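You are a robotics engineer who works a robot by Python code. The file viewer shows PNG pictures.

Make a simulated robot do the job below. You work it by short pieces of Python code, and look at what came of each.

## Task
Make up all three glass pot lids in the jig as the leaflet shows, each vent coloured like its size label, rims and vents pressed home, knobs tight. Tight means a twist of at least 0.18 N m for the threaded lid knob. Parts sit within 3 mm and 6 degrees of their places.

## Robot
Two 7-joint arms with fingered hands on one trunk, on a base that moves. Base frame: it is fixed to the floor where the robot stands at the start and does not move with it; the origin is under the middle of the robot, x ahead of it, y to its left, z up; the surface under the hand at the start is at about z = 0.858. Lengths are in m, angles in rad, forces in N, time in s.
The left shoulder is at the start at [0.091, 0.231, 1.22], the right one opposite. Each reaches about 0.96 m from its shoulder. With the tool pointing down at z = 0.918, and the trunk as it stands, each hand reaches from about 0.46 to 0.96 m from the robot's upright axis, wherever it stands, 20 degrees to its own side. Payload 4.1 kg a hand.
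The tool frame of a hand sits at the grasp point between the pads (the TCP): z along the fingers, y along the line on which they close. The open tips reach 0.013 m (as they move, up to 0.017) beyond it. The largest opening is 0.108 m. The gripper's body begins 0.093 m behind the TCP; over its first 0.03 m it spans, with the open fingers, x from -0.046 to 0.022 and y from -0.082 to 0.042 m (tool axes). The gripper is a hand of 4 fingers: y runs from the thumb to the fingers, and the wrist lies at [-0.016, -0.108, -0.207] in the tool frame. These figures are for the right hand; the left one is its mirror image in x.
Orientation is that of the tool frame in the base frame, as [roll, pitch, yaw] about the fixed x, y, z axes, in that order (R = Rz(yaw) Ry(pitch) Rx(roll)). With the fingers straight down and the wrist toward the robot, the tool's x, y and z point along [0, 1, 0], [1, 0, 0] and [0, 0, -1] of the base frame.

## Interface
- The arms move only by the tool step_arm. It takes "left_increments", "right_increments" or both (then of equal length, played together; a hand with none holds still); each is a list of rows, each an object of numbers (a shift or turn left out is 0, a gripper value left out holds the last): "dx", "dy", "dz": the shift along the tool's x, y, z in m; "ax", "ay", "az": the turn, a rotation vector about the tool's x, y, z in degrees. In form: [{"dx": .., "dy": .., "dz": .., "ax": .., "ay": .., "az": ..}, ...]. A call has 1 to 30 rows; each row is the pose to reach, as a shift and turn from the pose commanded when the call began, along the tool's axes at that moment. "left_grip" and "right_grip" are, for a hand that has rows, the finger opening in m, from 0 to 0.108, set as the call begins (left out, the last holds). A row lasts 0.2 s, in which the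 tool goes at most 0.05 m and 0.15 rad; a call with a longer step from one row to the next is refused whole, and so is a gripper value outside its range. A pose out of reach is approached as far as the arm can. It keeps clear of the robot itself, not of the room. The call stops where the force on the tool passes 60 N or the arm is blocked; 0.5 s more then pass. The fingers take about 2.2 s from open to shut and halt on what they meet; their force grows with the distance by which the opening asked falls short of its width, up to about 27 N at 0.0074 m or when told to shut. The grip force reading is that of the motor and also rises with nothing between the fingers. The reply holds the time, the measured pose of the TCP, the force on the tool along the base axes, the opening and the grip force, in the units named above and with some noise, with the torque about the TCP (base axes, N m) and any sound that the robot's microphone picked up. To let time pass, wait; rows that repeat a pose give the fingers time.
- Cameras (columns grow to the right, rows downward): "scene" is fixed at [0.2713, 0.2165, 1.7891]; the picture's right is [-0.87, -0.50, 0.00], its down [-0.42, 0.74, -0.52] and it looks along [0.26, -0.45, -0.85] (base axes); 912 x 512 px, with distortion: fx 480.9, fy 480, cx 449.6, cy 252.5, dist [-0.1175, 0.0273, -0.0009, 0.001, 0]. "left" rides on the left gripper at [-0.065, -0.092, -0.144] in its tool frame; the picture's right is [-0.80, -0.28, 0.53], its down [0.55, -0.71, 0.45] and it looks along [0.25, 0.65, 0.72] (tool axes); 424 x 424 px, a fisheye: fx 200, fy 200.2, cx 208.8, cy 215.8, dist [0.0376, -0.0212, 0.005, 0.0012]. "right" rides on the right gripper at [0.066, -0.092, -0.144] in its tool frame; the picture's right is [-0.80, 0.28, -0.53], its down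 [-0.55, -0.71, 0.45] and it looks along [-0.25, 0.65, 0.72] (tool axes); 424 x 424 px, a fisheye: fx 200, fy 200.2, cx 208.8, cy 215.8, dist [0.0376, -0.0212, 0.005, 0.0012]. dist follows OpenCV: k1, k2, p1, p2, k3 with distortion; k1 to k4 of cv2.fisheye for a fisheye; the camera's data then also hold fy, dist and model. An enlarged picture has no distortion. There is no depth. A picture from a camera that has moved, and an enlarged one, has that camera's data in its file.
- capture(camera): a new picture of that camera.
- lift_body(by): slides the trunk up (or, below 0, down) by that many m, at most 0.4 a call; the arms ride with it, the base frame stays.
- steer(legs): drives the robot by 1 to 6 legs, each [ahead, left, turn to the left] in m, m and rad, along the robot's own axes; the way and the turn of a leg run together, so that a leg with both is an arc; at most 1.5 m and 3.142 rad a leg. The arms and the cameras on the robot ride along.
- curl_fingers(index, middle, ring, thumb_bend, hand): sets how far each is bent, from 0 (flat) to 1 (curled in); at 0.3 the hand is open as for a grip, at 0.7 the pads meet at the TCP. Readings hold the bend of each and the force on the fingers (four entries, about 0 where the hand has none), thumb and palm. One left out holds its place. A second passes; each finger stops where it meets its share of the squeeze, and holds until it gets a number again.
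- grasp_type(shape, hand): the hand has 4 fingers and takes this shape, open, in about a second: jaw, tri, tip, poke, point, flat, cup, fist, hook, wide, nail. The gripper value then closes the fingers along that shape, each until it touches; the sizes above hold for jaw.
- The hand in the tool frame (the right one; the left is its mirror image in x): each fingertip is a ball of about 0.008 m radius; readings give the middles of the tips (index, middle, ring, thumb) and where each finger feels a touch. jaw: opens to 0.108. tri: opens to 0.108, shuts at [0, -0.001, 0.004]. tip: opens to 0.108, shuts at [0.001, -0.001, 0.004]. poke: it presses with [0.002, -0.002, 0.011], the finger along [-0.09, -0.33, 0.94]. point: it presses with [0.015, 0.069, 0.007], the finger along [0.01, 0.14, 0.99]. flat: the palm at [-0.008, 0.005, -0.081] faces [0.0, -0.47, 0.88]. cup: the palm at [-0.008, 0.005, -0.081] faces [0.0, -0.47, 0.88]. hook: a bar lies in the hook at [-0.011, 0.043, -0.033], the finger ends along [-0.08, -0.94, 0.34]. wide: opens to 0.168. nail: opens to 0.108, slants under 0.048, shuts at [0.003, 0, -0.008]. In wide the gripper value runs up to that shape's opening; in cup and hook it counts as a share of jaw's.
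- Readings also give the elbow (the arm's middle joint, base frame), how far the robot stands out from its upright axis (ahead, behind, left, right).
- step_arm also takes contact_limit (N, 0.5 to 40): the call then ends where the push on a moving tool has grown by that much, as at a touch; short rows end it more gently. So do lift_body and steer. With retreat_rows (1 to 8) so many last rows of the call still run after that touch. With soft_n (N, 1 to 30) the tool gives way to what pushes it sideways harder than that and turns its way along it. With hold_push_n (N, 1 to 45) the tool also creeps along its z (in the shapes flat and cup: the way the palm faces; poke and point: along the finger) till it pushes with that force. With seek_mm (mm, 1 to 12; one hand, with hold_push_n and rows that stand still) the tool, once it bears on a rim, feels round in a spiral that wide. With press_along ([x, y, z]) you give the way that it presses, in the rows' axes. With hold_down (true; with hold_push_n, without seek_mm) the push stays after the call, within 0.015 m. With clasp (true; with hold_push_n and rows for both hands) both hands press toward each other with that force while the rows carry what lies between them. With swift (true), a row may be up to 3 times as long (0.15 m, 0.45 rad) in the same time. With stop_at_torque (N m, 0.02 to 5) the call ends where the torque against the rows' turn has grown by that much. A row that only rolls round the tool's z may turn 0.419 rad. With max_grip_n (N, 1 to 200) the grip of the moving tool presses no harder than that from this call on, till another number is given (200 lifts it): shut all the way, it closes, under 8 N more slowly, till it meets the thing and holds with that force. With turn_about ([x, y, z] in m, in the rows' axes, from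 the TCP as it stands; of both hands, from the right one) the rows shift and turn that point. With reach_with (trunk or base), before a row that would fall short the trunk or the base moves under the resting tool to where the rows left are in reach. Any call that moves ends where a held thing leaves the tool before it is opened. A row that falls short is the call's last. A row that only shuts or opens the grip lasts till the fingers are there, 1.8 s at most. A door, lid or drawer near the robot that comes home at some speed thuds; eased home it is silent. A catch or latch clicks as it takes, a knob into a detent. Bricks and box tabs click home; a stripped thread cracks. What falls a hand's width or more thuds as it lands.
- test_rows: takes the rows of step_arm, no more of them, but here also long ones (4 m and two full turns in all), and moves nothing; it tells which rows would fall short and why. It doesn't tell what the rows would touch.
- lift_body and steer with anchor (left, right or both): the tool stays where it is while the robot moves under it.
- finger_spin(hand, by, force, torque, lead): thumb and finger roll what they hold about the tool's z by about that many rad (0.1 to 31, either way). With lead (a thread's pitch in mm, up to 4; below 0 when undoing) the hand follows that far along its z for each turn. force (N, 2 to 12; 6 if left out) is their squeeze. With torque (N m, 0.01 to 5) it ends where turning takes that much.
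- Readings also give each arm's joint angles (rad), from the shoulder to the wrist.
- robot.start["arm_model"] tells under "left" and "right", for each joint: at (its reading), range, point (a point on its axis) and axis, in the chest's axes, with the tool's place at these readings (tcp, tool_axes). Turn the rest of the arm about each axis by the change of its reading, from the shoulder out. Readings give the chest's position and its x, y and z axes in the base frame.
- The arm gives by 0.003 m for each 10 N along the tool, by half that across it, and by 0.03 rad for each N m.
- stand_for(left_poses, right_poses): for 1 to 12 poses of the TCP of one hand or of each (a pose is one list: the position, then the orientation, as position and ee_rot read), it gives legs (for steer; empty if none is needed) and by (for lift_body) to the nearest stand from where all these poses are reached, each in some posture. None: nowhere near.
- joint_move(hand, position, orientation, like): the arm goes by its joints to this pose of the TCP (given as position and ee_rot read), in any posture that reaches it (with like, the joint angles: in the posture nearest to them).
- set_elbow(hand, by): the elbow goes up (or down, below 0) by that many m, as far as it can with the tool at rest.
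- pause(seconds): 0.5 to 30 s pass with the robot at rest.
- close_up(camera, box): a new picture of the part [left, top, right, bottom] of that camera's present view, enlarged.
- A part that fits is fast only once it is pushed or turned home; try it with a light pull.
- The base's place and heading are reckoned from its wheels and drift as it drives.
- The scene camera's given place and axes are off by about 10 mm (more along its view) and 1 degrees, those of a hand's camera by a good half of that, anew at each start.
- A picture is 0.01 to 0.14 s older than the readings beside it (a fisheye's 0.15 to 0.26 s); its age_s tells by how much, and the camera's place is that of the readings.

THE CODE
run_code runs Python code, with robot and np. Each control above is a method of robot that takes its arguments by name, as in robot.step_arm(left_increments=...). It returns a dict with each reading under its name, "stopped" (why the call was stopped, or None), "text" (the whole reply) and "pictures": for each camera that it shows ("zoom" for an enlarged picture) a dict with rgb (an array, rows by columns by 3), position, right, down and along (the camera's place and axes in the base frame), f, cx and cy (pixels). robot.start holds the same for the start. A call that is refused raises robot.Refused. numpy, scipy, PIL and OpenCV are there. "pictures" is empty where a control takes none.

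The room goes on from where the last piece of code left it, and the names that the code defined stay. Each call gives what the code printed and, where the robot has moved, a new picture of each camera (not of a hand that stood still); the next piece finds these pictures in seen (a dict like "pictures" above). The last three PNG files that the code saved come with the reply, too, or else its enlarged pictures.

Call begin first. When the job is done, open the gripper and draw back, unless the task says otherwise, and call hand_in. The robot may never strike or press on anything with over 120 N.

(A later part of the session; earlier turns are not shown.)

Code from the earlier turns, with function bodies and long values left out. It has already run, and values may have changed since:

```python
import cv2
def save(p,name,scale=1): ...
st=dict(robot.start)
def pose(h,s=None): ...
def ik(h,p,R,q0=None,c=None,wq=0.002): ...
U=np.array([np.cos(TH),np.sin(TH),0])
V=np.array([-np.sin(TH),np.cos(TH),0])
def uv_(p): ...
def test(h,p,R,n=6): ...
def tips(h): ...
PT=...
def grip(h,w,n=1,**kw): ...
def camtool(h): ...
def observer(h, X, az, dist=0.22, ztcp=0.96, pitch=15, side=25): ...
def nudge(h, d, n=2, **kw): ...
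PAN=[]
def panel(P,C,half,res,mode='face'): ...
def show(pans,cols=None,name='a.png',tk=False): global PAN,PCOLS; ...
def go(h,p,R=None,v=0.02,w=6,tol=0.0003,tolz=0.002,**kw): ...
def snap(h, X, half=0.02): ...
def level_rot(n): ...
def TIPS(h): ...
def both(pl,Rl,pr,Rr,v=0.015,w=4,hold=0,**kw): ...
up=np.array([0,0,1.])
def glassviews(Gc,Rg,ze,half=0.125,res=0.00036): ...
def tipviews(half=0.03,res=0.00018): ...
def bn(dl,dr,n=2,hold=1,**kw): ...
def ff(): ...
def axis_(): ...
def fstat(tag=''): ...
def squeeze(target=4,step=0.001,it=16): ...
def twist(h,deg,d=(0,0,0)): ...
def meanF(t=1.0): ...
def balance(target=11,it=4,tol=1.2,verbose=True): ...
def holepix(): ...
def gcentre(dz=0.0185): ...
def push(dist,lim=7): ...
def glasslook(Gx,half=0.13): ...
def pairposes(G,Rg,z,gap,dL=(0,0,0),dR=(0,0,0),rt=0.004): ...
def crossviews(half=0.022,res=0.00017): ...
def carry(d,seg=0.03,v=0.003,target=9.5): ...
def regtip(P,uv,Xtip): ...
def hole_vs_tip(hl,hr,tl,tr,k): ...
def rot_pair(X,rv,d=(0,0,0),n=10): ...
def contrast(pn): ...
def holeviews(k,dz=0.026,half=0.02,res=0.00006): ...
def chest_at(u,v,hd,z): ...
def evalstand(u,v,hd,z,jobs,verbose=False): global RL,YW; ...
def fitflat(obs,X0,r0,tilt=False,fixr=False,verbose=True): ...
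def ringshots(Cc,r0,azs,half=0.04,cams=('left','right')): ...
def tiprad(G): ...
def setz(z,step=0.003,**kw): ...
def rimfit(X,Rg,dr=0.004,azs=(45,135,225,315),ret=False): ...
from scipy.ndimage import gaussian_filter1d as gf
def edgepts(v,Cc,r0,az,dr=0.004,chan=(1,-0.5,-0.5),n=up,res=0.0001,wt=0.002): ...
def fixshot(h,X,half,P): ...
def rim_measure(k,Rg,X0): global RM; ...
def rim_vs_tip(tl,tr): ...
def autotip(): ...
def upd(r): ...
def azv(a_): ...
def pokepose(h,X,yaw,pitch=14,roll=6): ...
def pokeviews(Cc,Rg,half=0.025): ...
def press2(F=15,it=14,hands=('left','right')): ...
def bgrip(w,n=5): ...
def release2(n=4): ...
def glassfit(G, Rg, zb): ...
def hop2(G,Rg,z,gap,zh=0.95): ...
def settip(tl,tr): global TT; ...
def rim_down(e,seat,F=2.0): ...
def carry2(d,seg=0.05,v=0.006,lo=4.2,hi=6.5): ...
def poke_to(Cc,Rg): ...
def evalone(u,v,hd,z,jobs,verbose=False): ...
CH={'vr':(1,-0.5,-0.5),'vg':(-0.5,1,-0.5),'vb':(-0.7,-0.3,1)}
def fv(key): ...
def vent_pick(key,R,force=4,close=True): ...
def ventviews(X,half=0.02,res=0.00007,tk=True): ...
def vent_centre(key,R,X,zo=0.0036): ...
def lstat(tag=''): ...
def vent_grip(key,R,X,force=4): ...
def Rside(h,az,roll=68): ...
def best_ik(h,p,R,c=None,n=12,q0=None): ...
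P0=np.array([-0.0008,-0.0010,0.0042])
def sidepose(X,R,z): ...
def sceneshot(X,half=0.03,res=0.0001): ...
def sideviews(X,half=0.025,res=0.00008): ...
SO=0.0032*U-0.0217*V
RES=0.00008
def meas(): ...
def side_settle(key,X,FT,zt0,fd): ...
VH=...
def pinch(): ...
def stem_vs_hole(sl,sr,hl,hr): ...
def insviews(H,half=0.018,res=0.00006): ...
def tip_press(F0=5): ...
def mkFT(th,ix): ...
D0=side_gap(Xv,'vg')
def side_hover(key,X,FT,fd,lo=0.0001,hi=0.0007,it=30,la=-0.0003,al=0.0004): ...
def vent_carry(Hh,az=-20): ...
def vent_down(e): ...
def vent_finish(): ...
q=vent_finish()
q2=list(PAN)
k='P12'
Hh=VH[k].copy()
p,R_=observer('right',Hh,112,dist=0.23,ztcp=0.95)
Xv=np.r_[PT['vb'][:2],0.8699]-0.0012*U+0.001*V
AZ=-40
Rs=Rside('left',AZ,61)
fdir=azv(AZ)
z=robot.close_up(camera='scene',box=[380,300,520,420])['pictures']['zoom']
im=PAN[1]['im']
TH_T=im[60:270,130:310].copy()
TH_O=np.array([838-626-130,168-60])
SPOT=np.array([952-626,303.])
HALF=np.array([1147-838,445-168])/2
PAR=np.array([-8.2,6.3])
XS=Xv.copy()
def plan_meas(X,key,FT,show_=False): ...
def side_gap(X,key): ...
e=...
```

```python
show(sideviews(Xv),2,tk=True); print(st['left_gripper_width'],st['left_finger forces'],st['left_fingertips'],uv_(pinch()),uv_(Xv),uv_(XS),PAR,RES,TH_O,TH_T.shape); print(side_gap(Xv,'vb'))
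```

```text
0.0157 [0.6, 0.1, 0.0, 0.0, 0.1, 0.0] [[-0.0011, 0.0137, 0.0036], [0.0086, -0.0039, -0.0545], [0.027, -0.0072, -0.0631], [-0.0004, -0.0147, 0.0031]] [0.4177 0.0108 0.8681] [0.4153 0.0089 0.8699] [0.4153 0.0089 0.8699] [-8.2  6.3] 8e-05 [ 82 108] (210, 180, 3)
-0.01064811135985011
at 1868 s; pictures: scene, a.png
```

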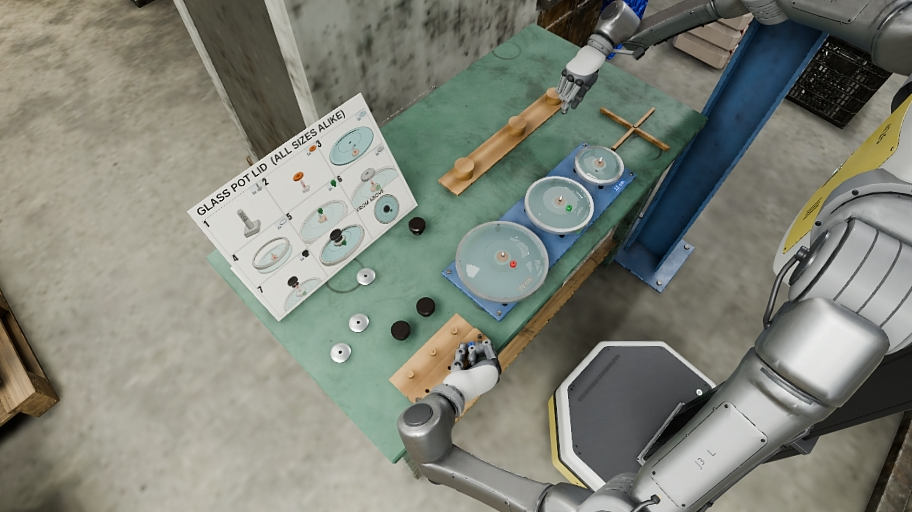

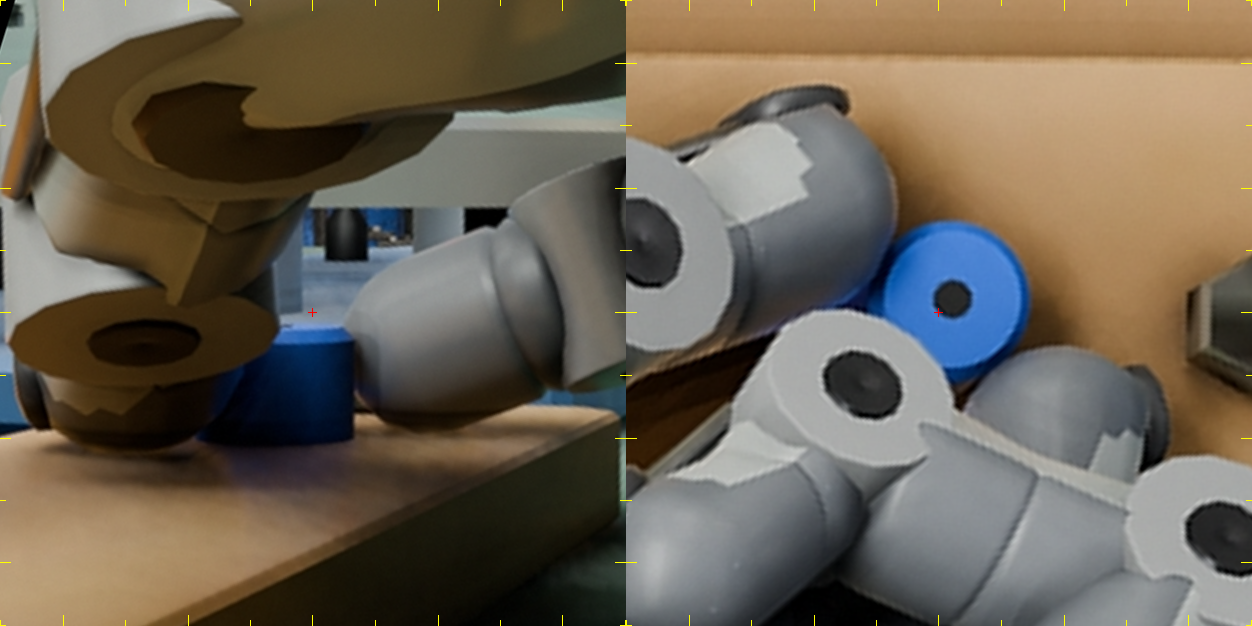

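```python
SPOT=np.array([326.,299.]); HALF=np.array([141.,126.]); D0=-0.0108
print(uv_(plan_meas(Xv,'vb',None,True))*1000)
ok=side_hover('vb',Xv,None,fdir,it=20); show(sideviews(Xv),2,tk=True); print(ok,st['left_gripper_width'],st['left_finger forces'])
```

```text
0.96033514 78 78
[ 0.536 -1.344  0.   ]
[1.8 0.7 g-0.2 f0.7] [-1.2 -1.4 g1.0 f0.1] [-1.2 -1.4 g1.0 f0.1] [-0.5 -1.6 g0.9 f0.1] [-0.5 -1.6 g1.0 f0.1] [0.3 -0.8 g0.8 f0.1] [0.5 0.1 g-0.1 f0.1] [0.9 -0.0 g0.8 f0.1] [0.7 1.0 g0.8 f0.1] [0.3 -0.1 g0.7 f0.1] ok
True 0.0184 [0.0, 0.0, 0.0, 0.0, 0.0, 0.0]
at 1879 s; pictures: scene, a.png
```

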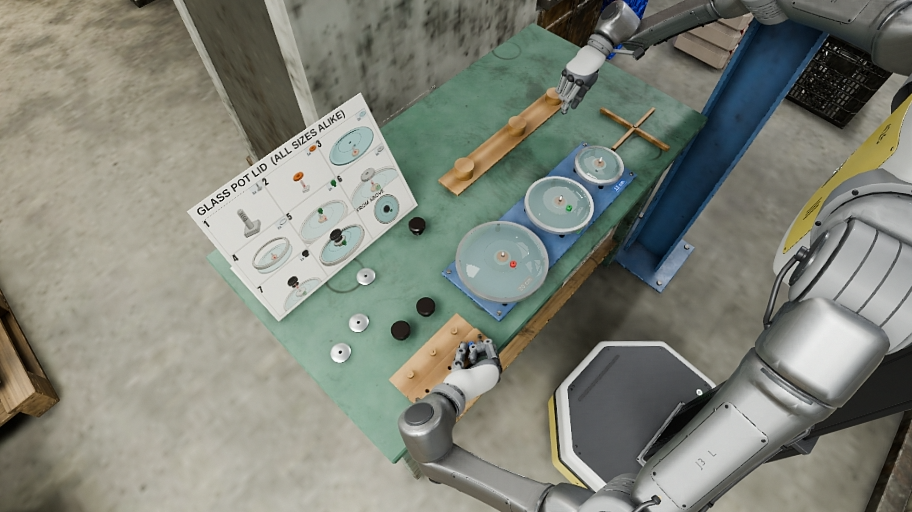

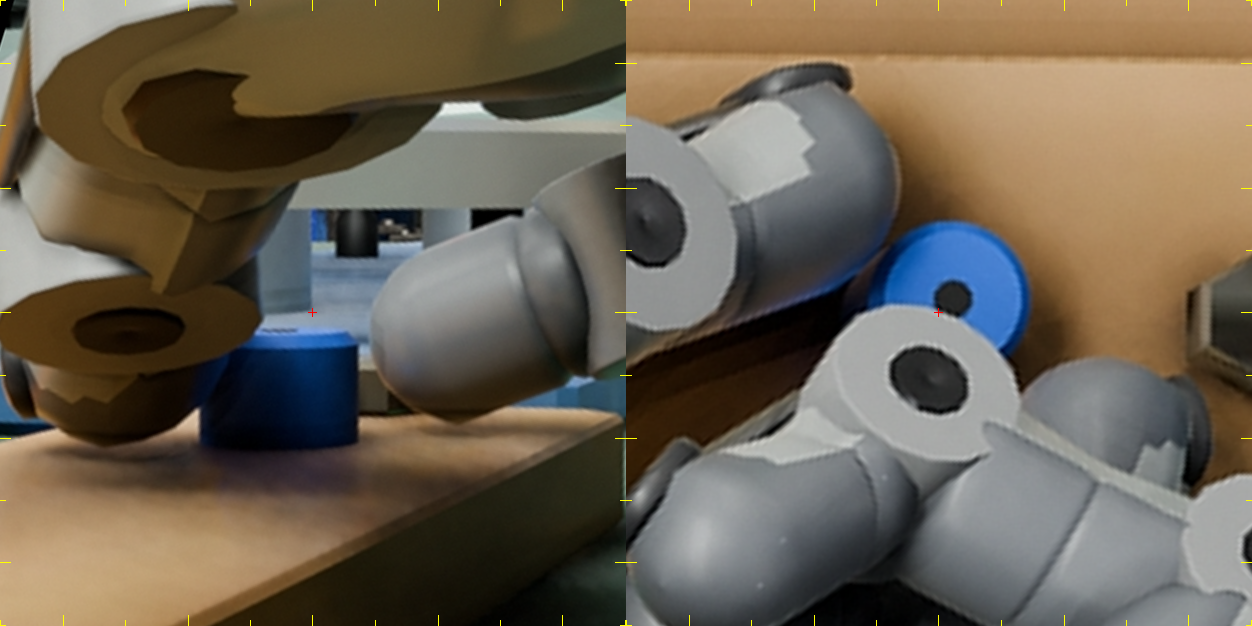

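```python
HALF=np.array([152.,136.])
ok=side_hover('vb',Xv,None,fdir,lo=-0.0002,hi=0.00045,it=20); show(sideviews(Xv),2,tk=True); print(ok,st['left_gripper_width'],st['left_finger forces'])
```

```text
[0.3 1.1 g0.7 f0.1] [-0.1 0.0 g0.9 f0.1] [0.0 -0.1 g-0.3 f0.0] [0.0 -0.1 g-0.2 f0.1] ok
True 0.0184 [0.1, 0.0, 0.0, 0.0, 0.0, 0.0]
at 1883 s; pictures: scene, a.png
```

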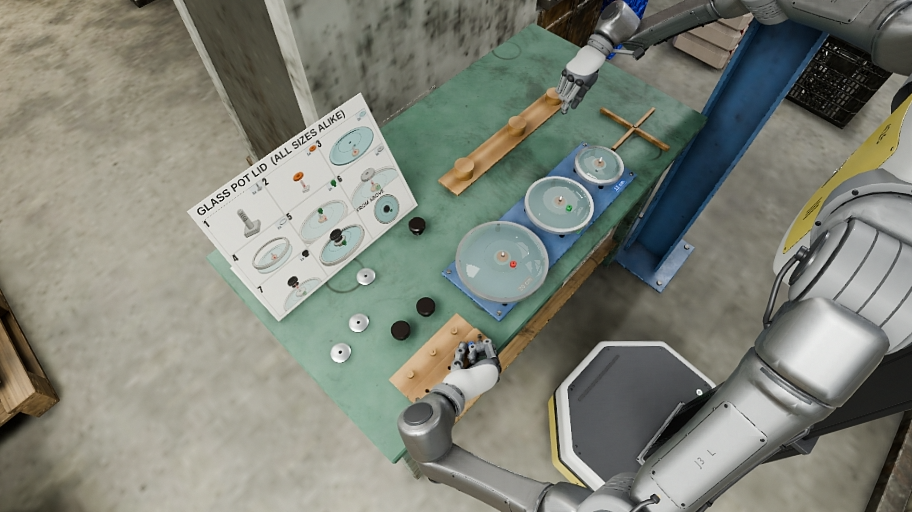

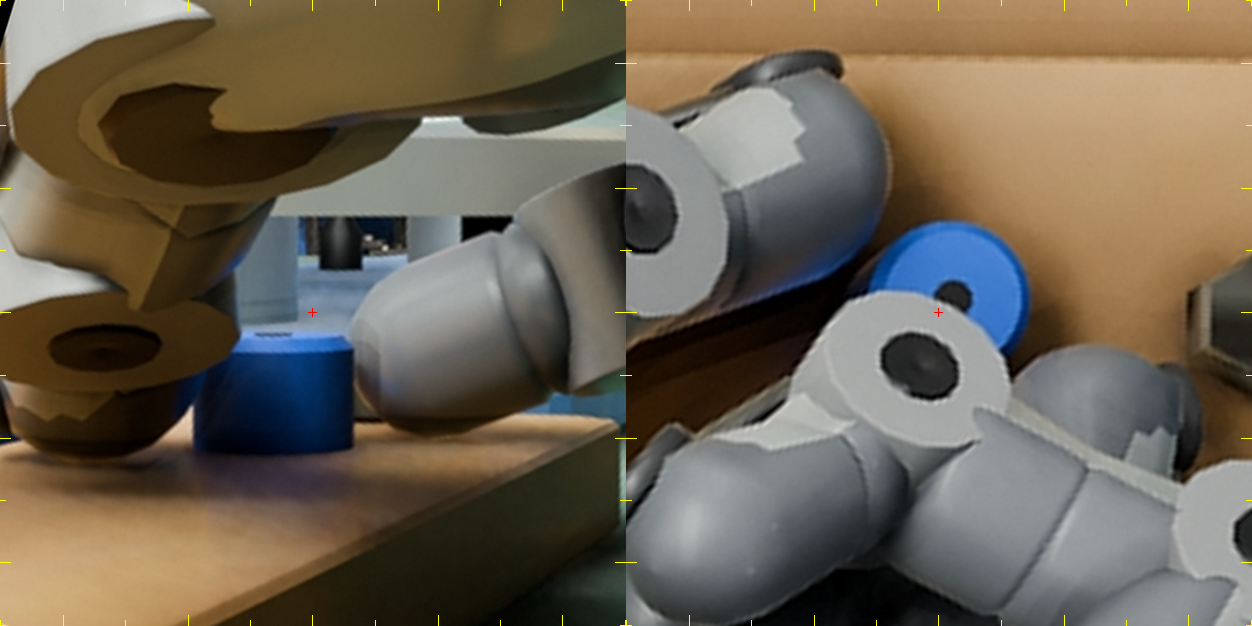

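```python
grip('left',0.0,3,max_grip_n=2); a=sideviews(Xv); p0=pose('left')[0]
nudge('left',[0,0,0.004],2); print(uv_(pose('left')[0]-p0)*1000); b=sideviews(Xv+0.003*up); show(a+b,2,tk=True); lstat(); print(st['left_fingertips'])
```

```text
left p [ 0.4078 -0.0796  0.8696] rot [-179.7  -61.2  -52.9] F [-0.7, 0.1, 1.9] T [0.01, -0.01, -0.01] w 0.0078 gf 1.9 ff [2.5, 0.1, 0.1, 0.0, 2.6, 0.0] | stop: None
[-1.1706 -0.2638  2.8   ]
 F [-0.2  0.2  0.1] ff [2.3, 2.3] z 0.8725 w 0.0072 touch [0.0, 0.0072, 0.0054] [0.0005, -0.006, 0.0051]
[[-0.0015, 0.0121, 0.0052], [0.0097, -0.0044, -0.0541], [0.0274, -0.007, -0.0628], [-0.0005, -0.0132, 0.004]]
at 1886 s; pictures: scene, left, a.png
```

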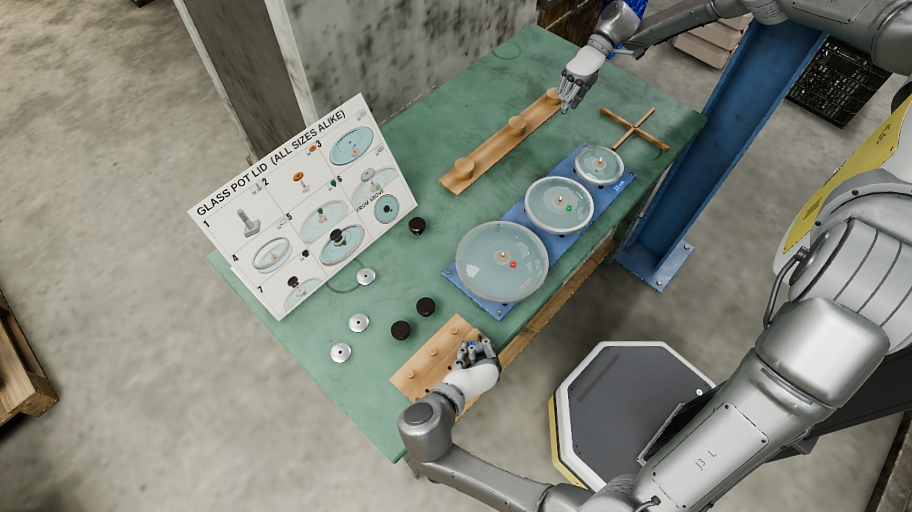

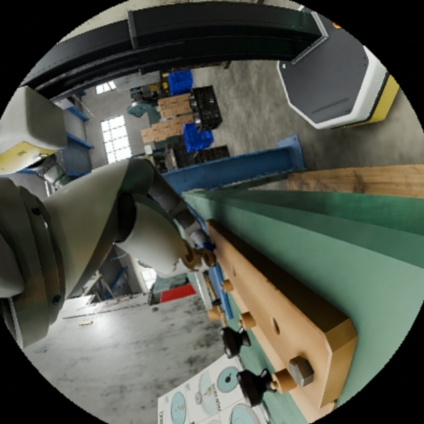

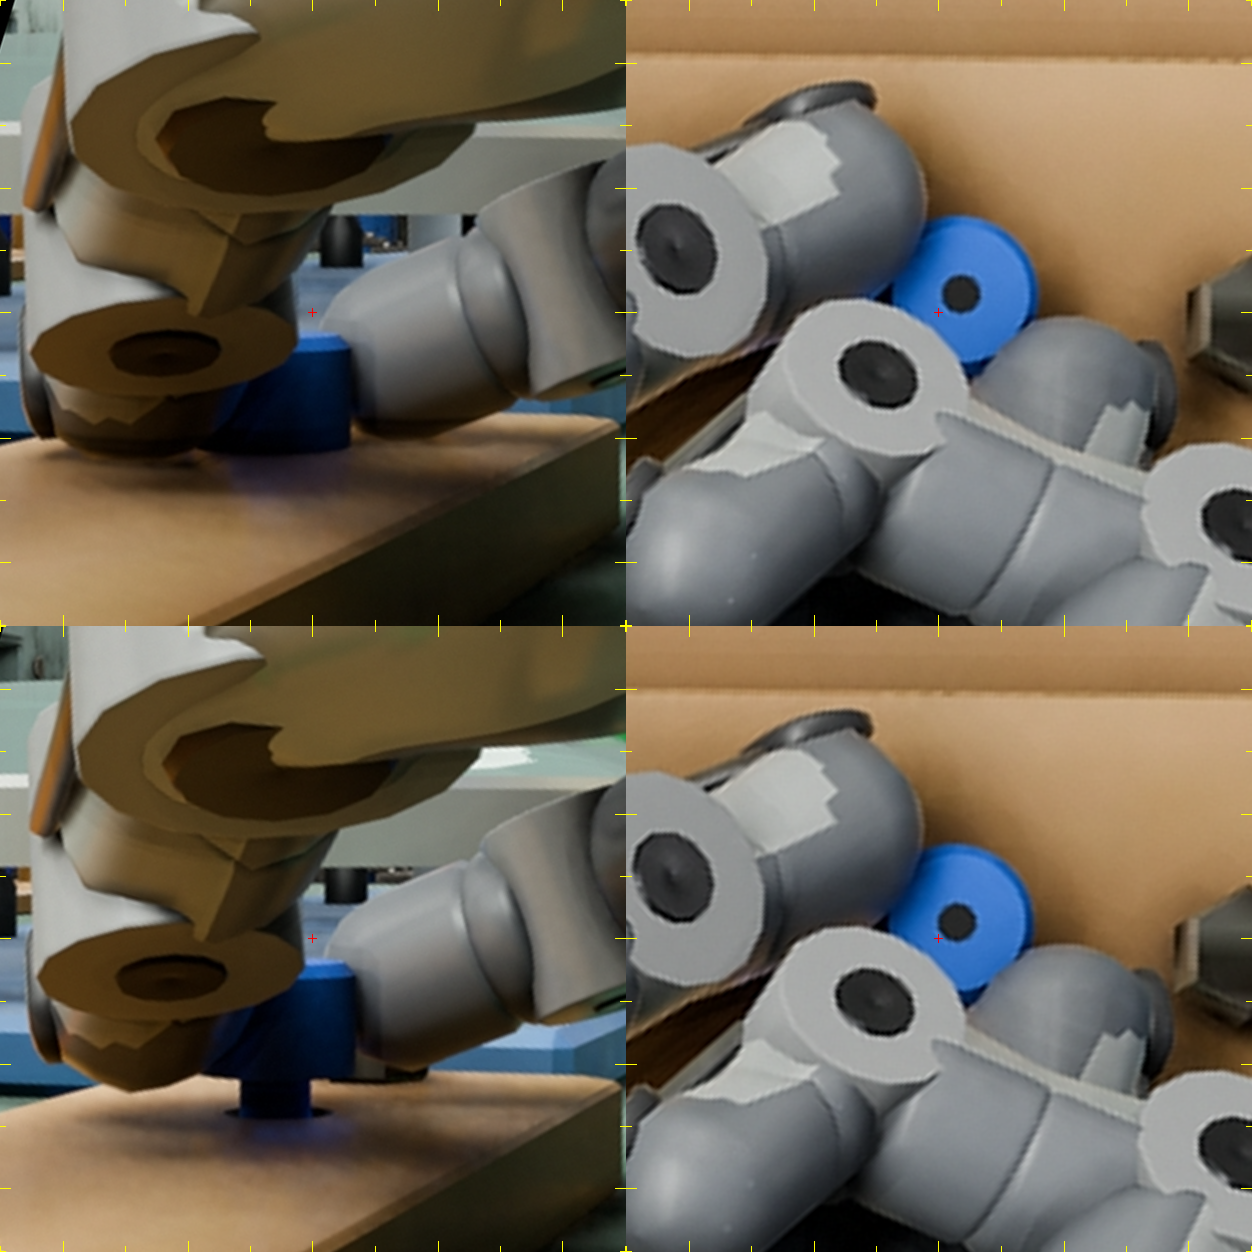

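```python
k='P12'; Hh=VH[k]; print(uv_(Hh),P0,st['left_joint angles'],np.array(robot.start['arm_model']['left'].get('range',0)) if isinstance(robot.start['arm_model']['left'],dict) else '')
for az in (-50,-40,-30,-20,-10):
    R=Rside('left',az,61); p=sidepose(Hh,R,Hh[2]+0.010)
    q,e,pts=ik('left',p,R,np.array(st['left_joint angles']))
    print(az,'cam',uv_(p+R@camtool('left')[0]).round(3),'wrist',uv_(p+R@np.array([0.016,-0.108,-0.207])).round(3),q.round(2),round(e,4))
    test('left',p,R)
print(uv_(pose('right')[0]))
```

```text
[ 0.479  -0.5287  0.8939] [-0.0008 -0.001   0.0042] [-0.127, 0.749, -0.145, 1.098, -1.072, 1.428, -0.227] [[-1.1519  2.9671]
 [-0.4014  2.5656]
 [-2.5656  2.5656]
 [ 0.0349  2.5133]
 [-2.8623  2.8623]
 [-2.0071  2.0071]
 [-3.002   3.002 ]]
-50 cam [ 0.453 -0.333  0.917] wrist [ 0.447 -0.325  1.021] [ 0.27  0.08 -0.55  1.21 -1.72  0.95  0.38] 0.0
[ 0.4761 -0.5269  0.9066] every row is in reach | q [ 0.27  0.08 -0.55  1.21 -1.72  0.95  0.38] 0.0 elb [ 0.19 -0.12  1.05]
-40 cam [ 0.419 -0.34   0.917] wrist [ 0.413 -0.333  1.021] [ 0.16  0.02 -0.47  1.31 -1.89  0.86  0.49] 0.0
[ 0.4758 -0.5274  0.9066] every row is in reach | q [ 0.16  0.02 -0.47  1.31 -1.89  0.86  0.49] 0.0 elb [ 0.14 -0.14  1.04]
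-30 cam [ 0.387 -0.354  0.917] wrist [ 0.38  -0.348  1.021] [ 0.03 -0.1  -0.37  1.38 -2.09  0.8   0.54] 0.0001
[ 0.4756 -0.528   0.9066] every row is in reach | q [ 0.03 -0.1  -0.37  1.38 -2.09  0.8   0.54] 0.0001 elb [ 0.09 -0.18  1.03]
-20 cam [ 0.358 -0.372  0.917] wrist [ 0.35  -0.368  1.021] [-0.1  -0.27 -0.26  1.43 -2.27  0.75  0.52] 0.0001
[ 0.4756 -0.5286  0.9066] every row is in reach | q [-0.1  -0.27 -0.26  1.43 -2.27  0.75  0.52] 0.0001 elb [ 0.05 -0.23  1.05]
-10 cam [ 0.333 -0.396  0.917] wrist [ 0.324 -0.393  1.021] [ 0.21  0.15 -1.12  1.51 -0.53 -0.42 -0.39] 0.0001
[ 0.4756 -0.5292  0.9066] every row is in reach | q [ 0.21  0.15 -1.12  1.51 -0.53 -0.42 -0.39] 0.0001 elb [ 0.15 -0.1   1.04]
[ 0.6355 -0.6119  0.9487]
at 1886 s; pictures: scene
```

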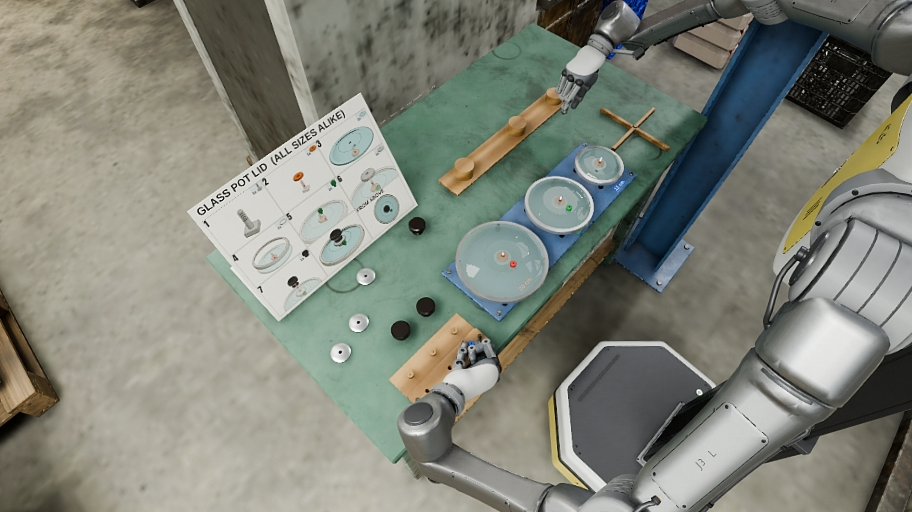

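```python
def vent_carry(Hh,az=-20,roll=68):
    nudge('left',[0,0,0.012],4)
    go('left',sidepose(pinch(),pose('left')[1],0.947),tol=0,v=0.025)
    R=Rside('left',az,roll)
    go('left',sidepose(Hh,R,0.947),R,tol=0,v=0.03,w=5)
    go('left',sidepose(Hh,R,Hh[2]+0.026),R,tol=0,v=0.01); lstat(); print(st['left_joint angles'])
    X=pinch()-0.012*up
    vs=[snap(h,X,0.03) for h in ('left','right')]
    show([panel(vs[0],X,0.03,0.0001,'elev'),panel(vs[1],X,0.03,0.0001)],2,tk=True)
vent_carry(Hh,-27,61)
```

```text
F [-0.3  0.1 -0.1] ff [2.2, 2.3] z 0.9246 w 0.007 touch [0.0003, 0.007, 0.0063] [-0.0002, -0.0052, 0.005]
[0.232, 0.202, -0.757, 1.485, -2.075, 0.473, 1.049]
at 1896 s; pictures: scene, left, a.png
```

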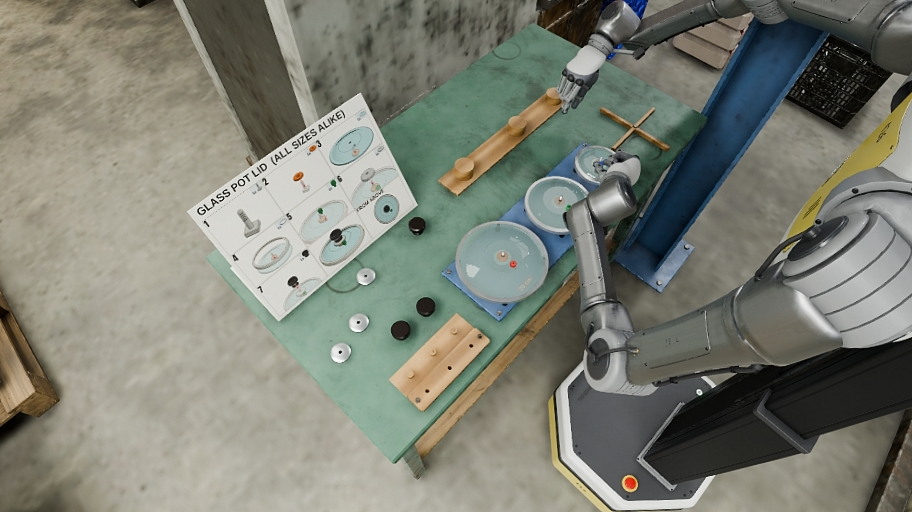

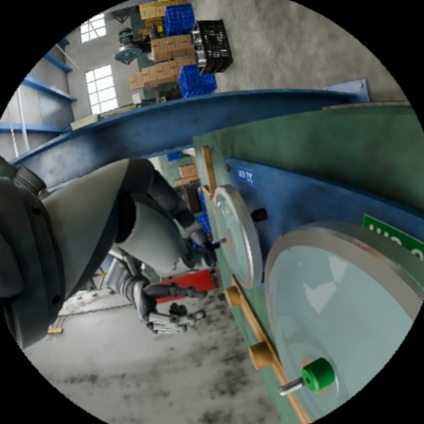

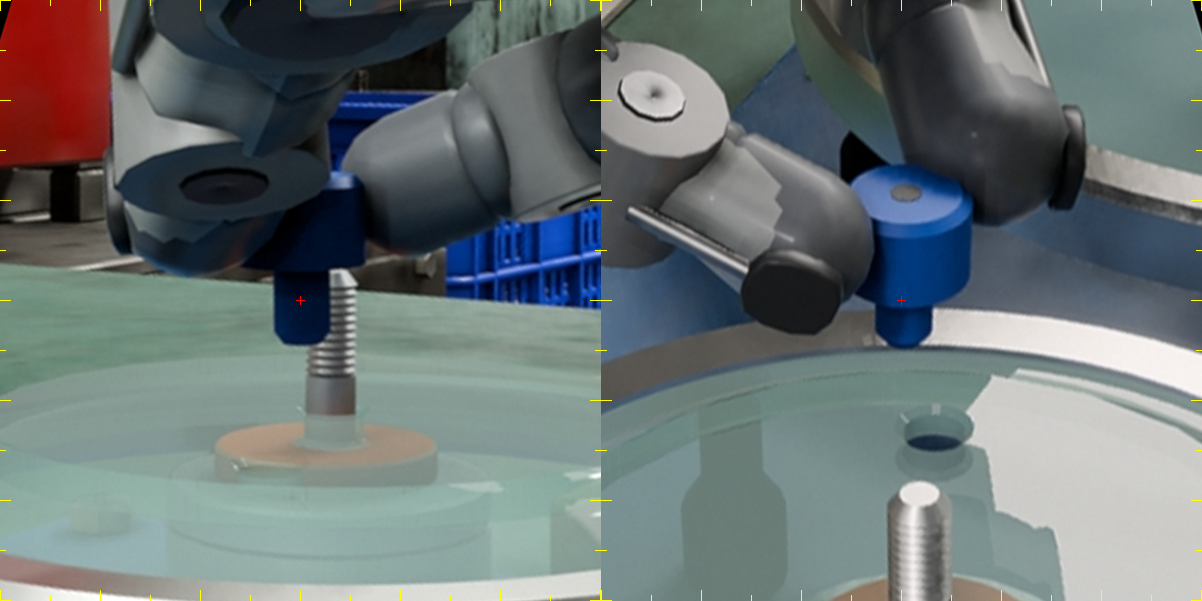

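```python
e,H2=stem_vs_hole((302,343),(904,339),(266,461),(934,424)); 
vs=insviews(H2+0.003*up,0.016,0.00005)
for p in PAN:
    im=p['im'].astype(np.float32); m=cv2.GaussianBlur(im,(0,0),25); p['im']=np.clip(m+(im-m)*2.5,0,255).astype(np.uint8)
show(PAN,2,tk=True)
```

```text
tri [ 0.4789 -0.5288  0.9055] miss mm [0.2, 0.2]
tri [ 0.4815 -0.5263  0.8938] miss mm [0.04, 0.04]
stem - hole [-2.52 -2.48 11.69]
at 1897 s; pictures: scene, a.png
```

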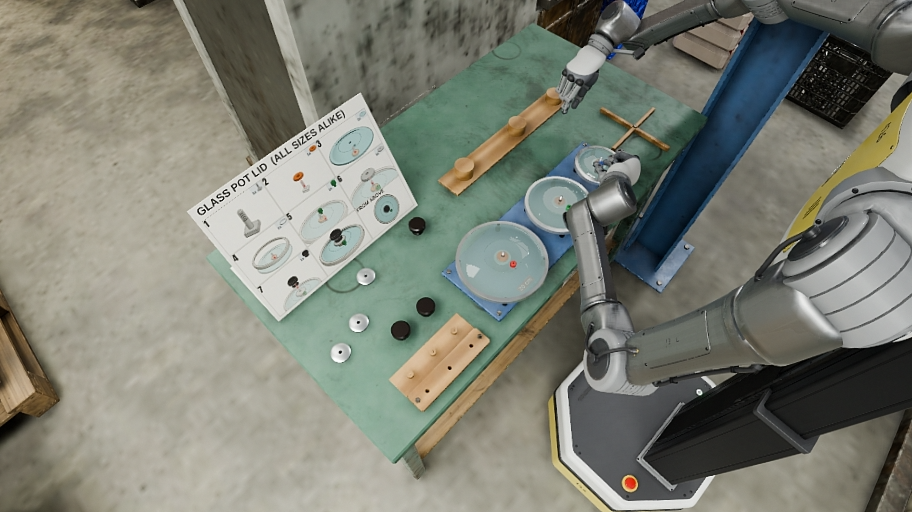

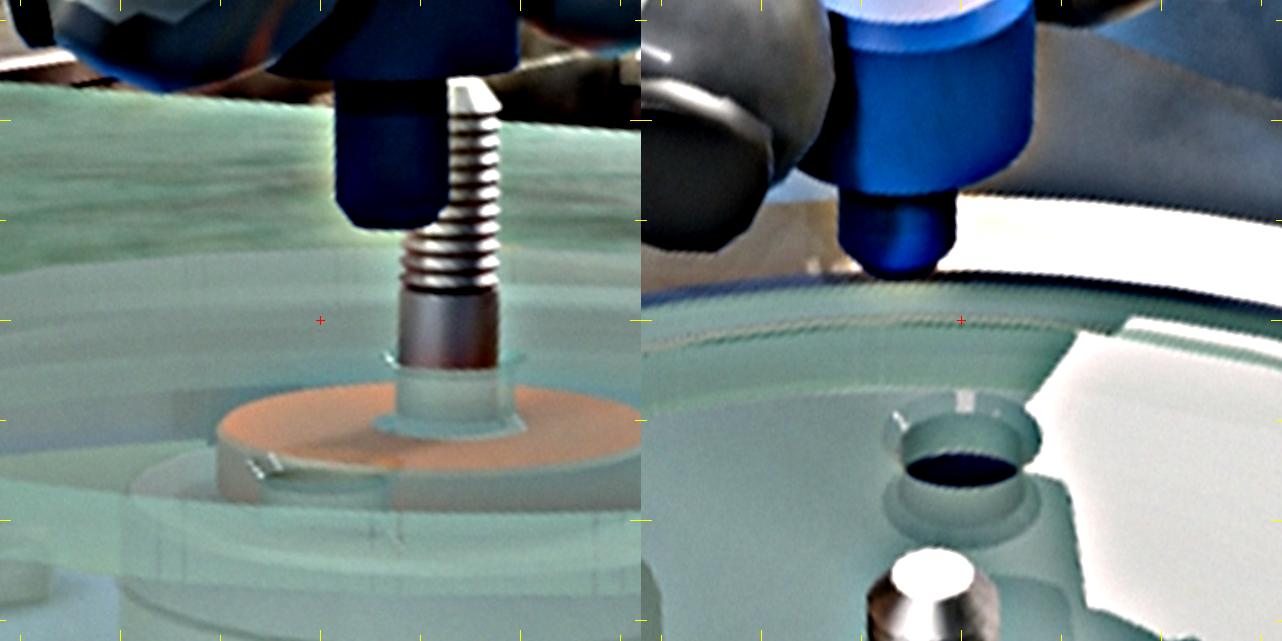

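```python
def enh(k=2.5,cols=2):
    for p in PAN:
        im=p['im'].astype(np.float32); m=cv2.GaussianBlur(im,(0,0),25); p['im']=np.clip(m+(im-m)*k,0,255).astype(np.uint8)
    show(PAN,cols,tk=True)
e,Hh=stem_vs_hole((392,226),(897,262),(325,466),(962,432))
nudge('left',-e+0.002*up,5); lstat(); insviews(Hh,0.016,0.00005); enh(2)
```

```text
tri [ 0.479  -0.5289  0.9054] miss mm [0.12, 0.12]
tri [ 0.4813 -0.5262  0.8936] miss mm [0.17, 0.17]
stem - hole [-2.33 -2.74 11.81]
 F [ 0.1  0.1 -0.1] ff [2.2, 2.3] z 0.9153 w 0.0074 touch [-0.0002, 0.007, 0.0063] [0.0003, -0.0056, 0.0052]
at 1900 s; pictures: scene, left, a.png
```

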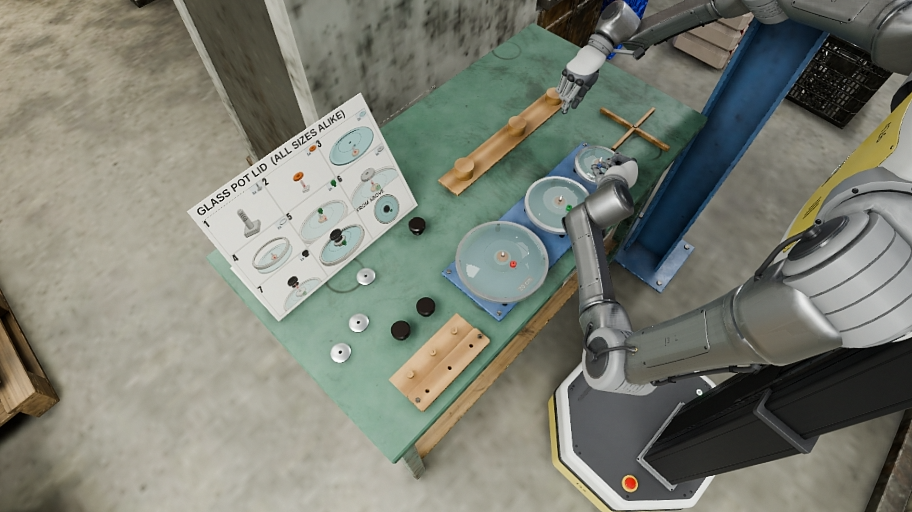

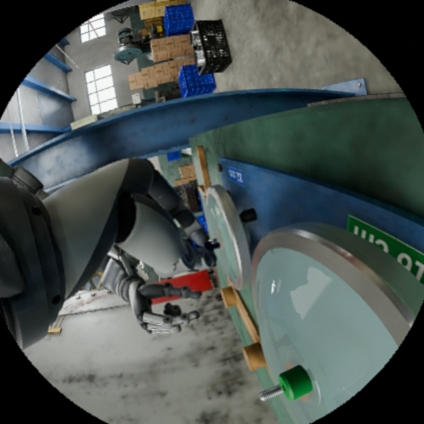

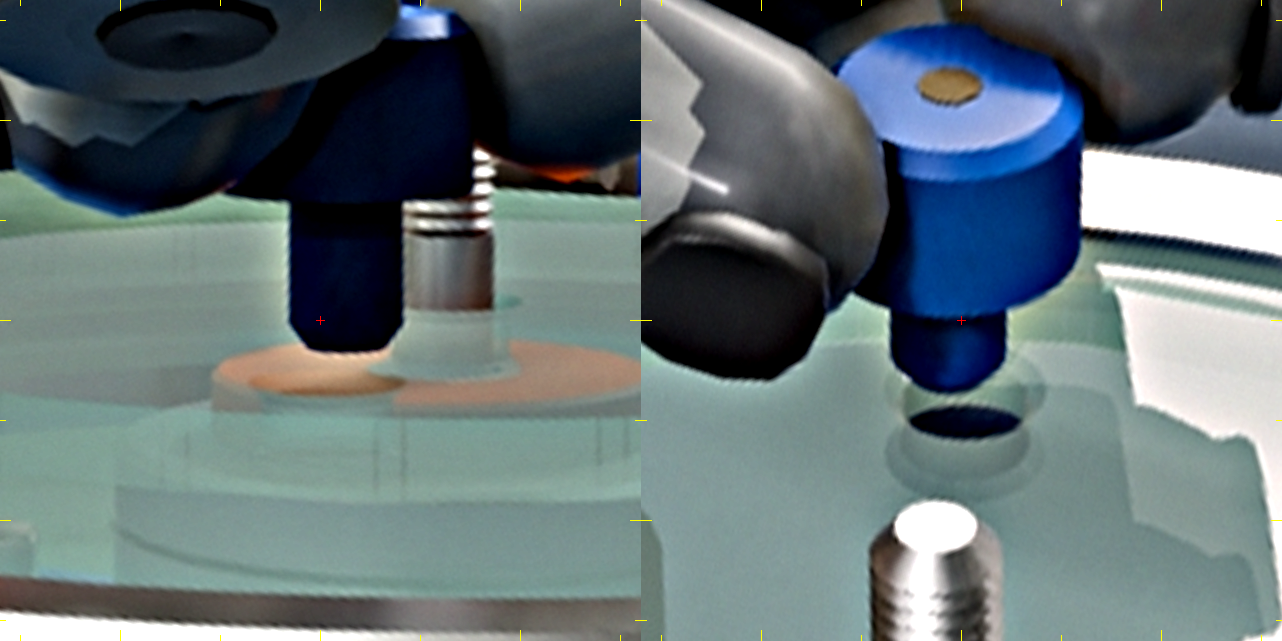

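```python
e,Hh=stem_vs_hole((347,349),(948,375),(326,384),(965,385))
nudge('left',np.r_[-e[:2],0],1); lstat(); insviews(Hh,0.016,0.00005); enh(2)
```

```text
tri [ 0.4814 -0.5286  0.8958] miss mm [0.16, 0.16]
tri [ 0.4817 -0.5271  0.8942] miss mm [0.16, 0.16]
stem - hole [-0.33 -1.5   1.59]
 F [0.2 0.3 0.2] ff [2.1, 2.4] z 0.9154 w 0.0071 touch [-0.0004, 0.0069, 0.0056] [0.0005, -0.0063, 0.0052]
at 1902 s; pictures: scene, a.png
```

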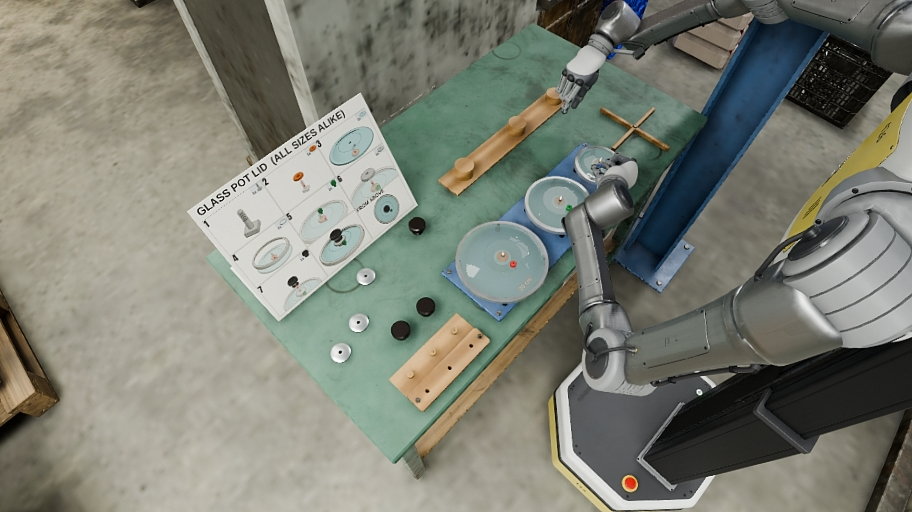

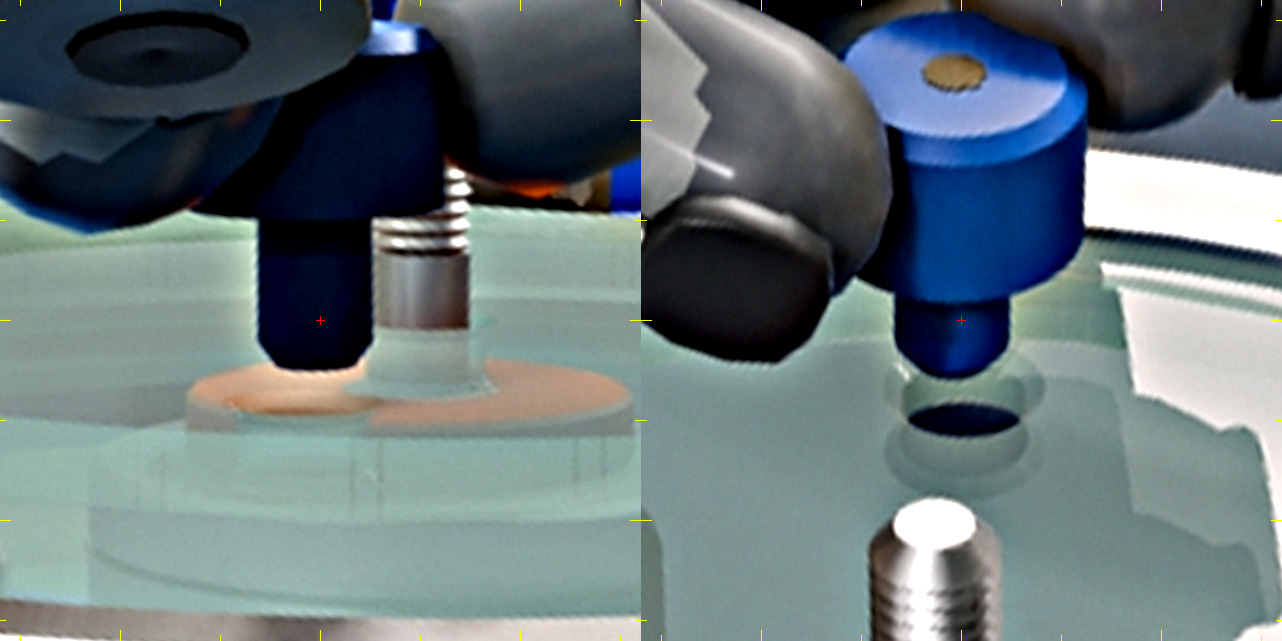

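```python
e,Hh=stem_vs_hole((315,367),(952,361),(303.5,403),(964,383))
st['heard']=None
nudge('left',np.r_[-e[:2],-0.0005],1); lstat(); insviews(Hh,0.016,0.00005); enh(2)
```

```text
tri [ 0.4816 -0.5272  0.8958] miss mm [0.36, 0.36]
tri [ 0.482  -0.5266  0.8941] miss mm [0.31, 0.31]
stem - hole [-0.36 -0.62  1.74]
 F [-0.3  0.1  0.1] ff [2.2, 2.4] z 0.9146 w 0.0062 touch [0.0, 0.0071, 0.0062] [-0.0001, -0.0062, 0.005]
at 1905 s; pictures: scene, a.png
```

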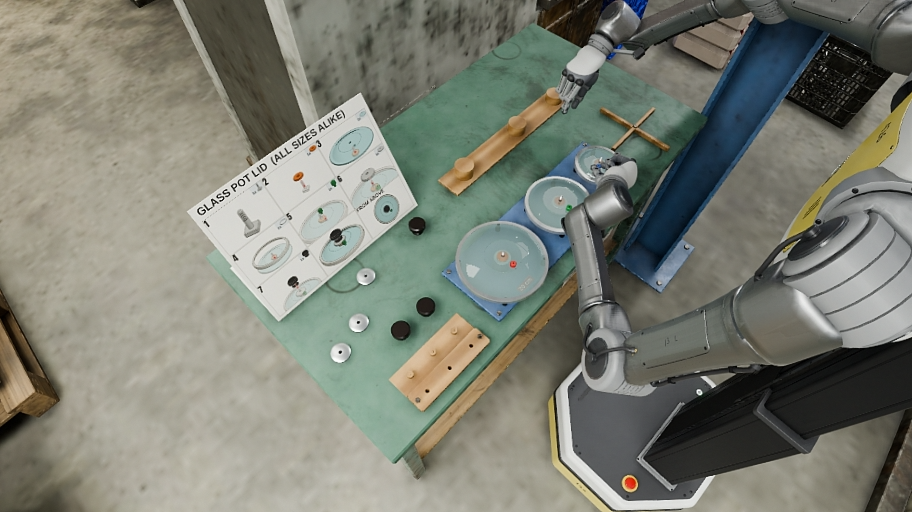

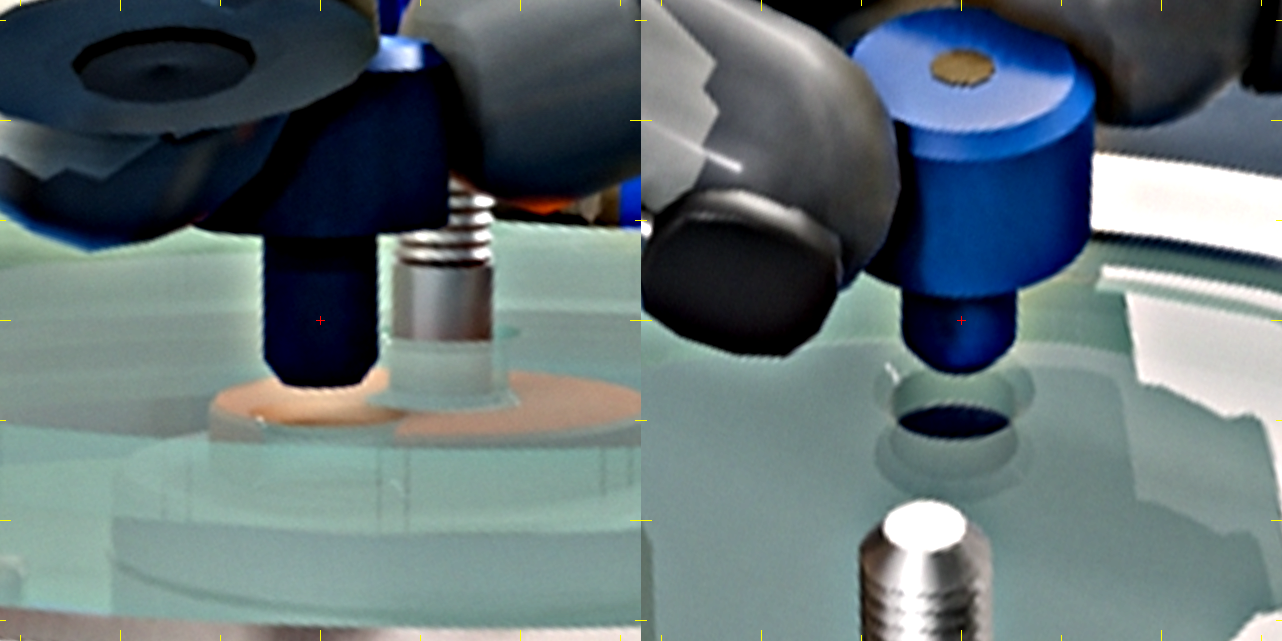

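```python
e,Hh=stem_vs_hole((321,385),(959,356),(328,415),(953,385))
vent_down(e); insviews(Hh,0.016,0.00005); print(st['heard'])
```

```text
tri [ 0.4814 -0.5256  0.895 ] miss mm [0.07, 0.07]
tri [ 0.4813 -0.5261  0.8935] miss mm [0.06, 0.06]
stem - hole [0.14 0.46 1.55]
left p [ 0.3515 -0.6187  0.9083] rot [-179.9  -60.8  -39.9] F [0.6, -0.5, 0.0] T [0.0, -0.04, -0.01] w 0.0064 gf 2.1 ff [2.2, 0.0, 0.0, 0.0, 2.3, 0.1] | stop: None
   moved [ 2.1 -2.4 -6.3]
 F [-0.4  0.5 -0.1] ff [2.2, 2.3] z 0.9083 w 0.0064 touch [0.0003, 0.0075, 0.0054] [0.0, -0.0057, 0.0048]
0 F [-0.1  0.5  0.2] ff [2.2, 2.3] z 0.9058 w 0.0058 touch [0.0002, 0.0072, 0.0062] [-0.0004, -0.0058, 0.005]
1 F [1.1 0.3 0. ] ff [2.3, 2.3] z 0.9050 w 0.0057 touch [0.0005, 0.007, 0.0062] [0.0, -0.006, 0.0045]
  ** heard: snap at 1911.0
2 F [ 2.7  0.8 -1. ] ff [3.1, 2.2] z 0.9046 w 0.0057 touch [-0.0013, 0.0079, 0.0073] [-0.0001, -0.0065, 0.0049]
snap
at 1912 s; pictures: scene, left, a.png
```

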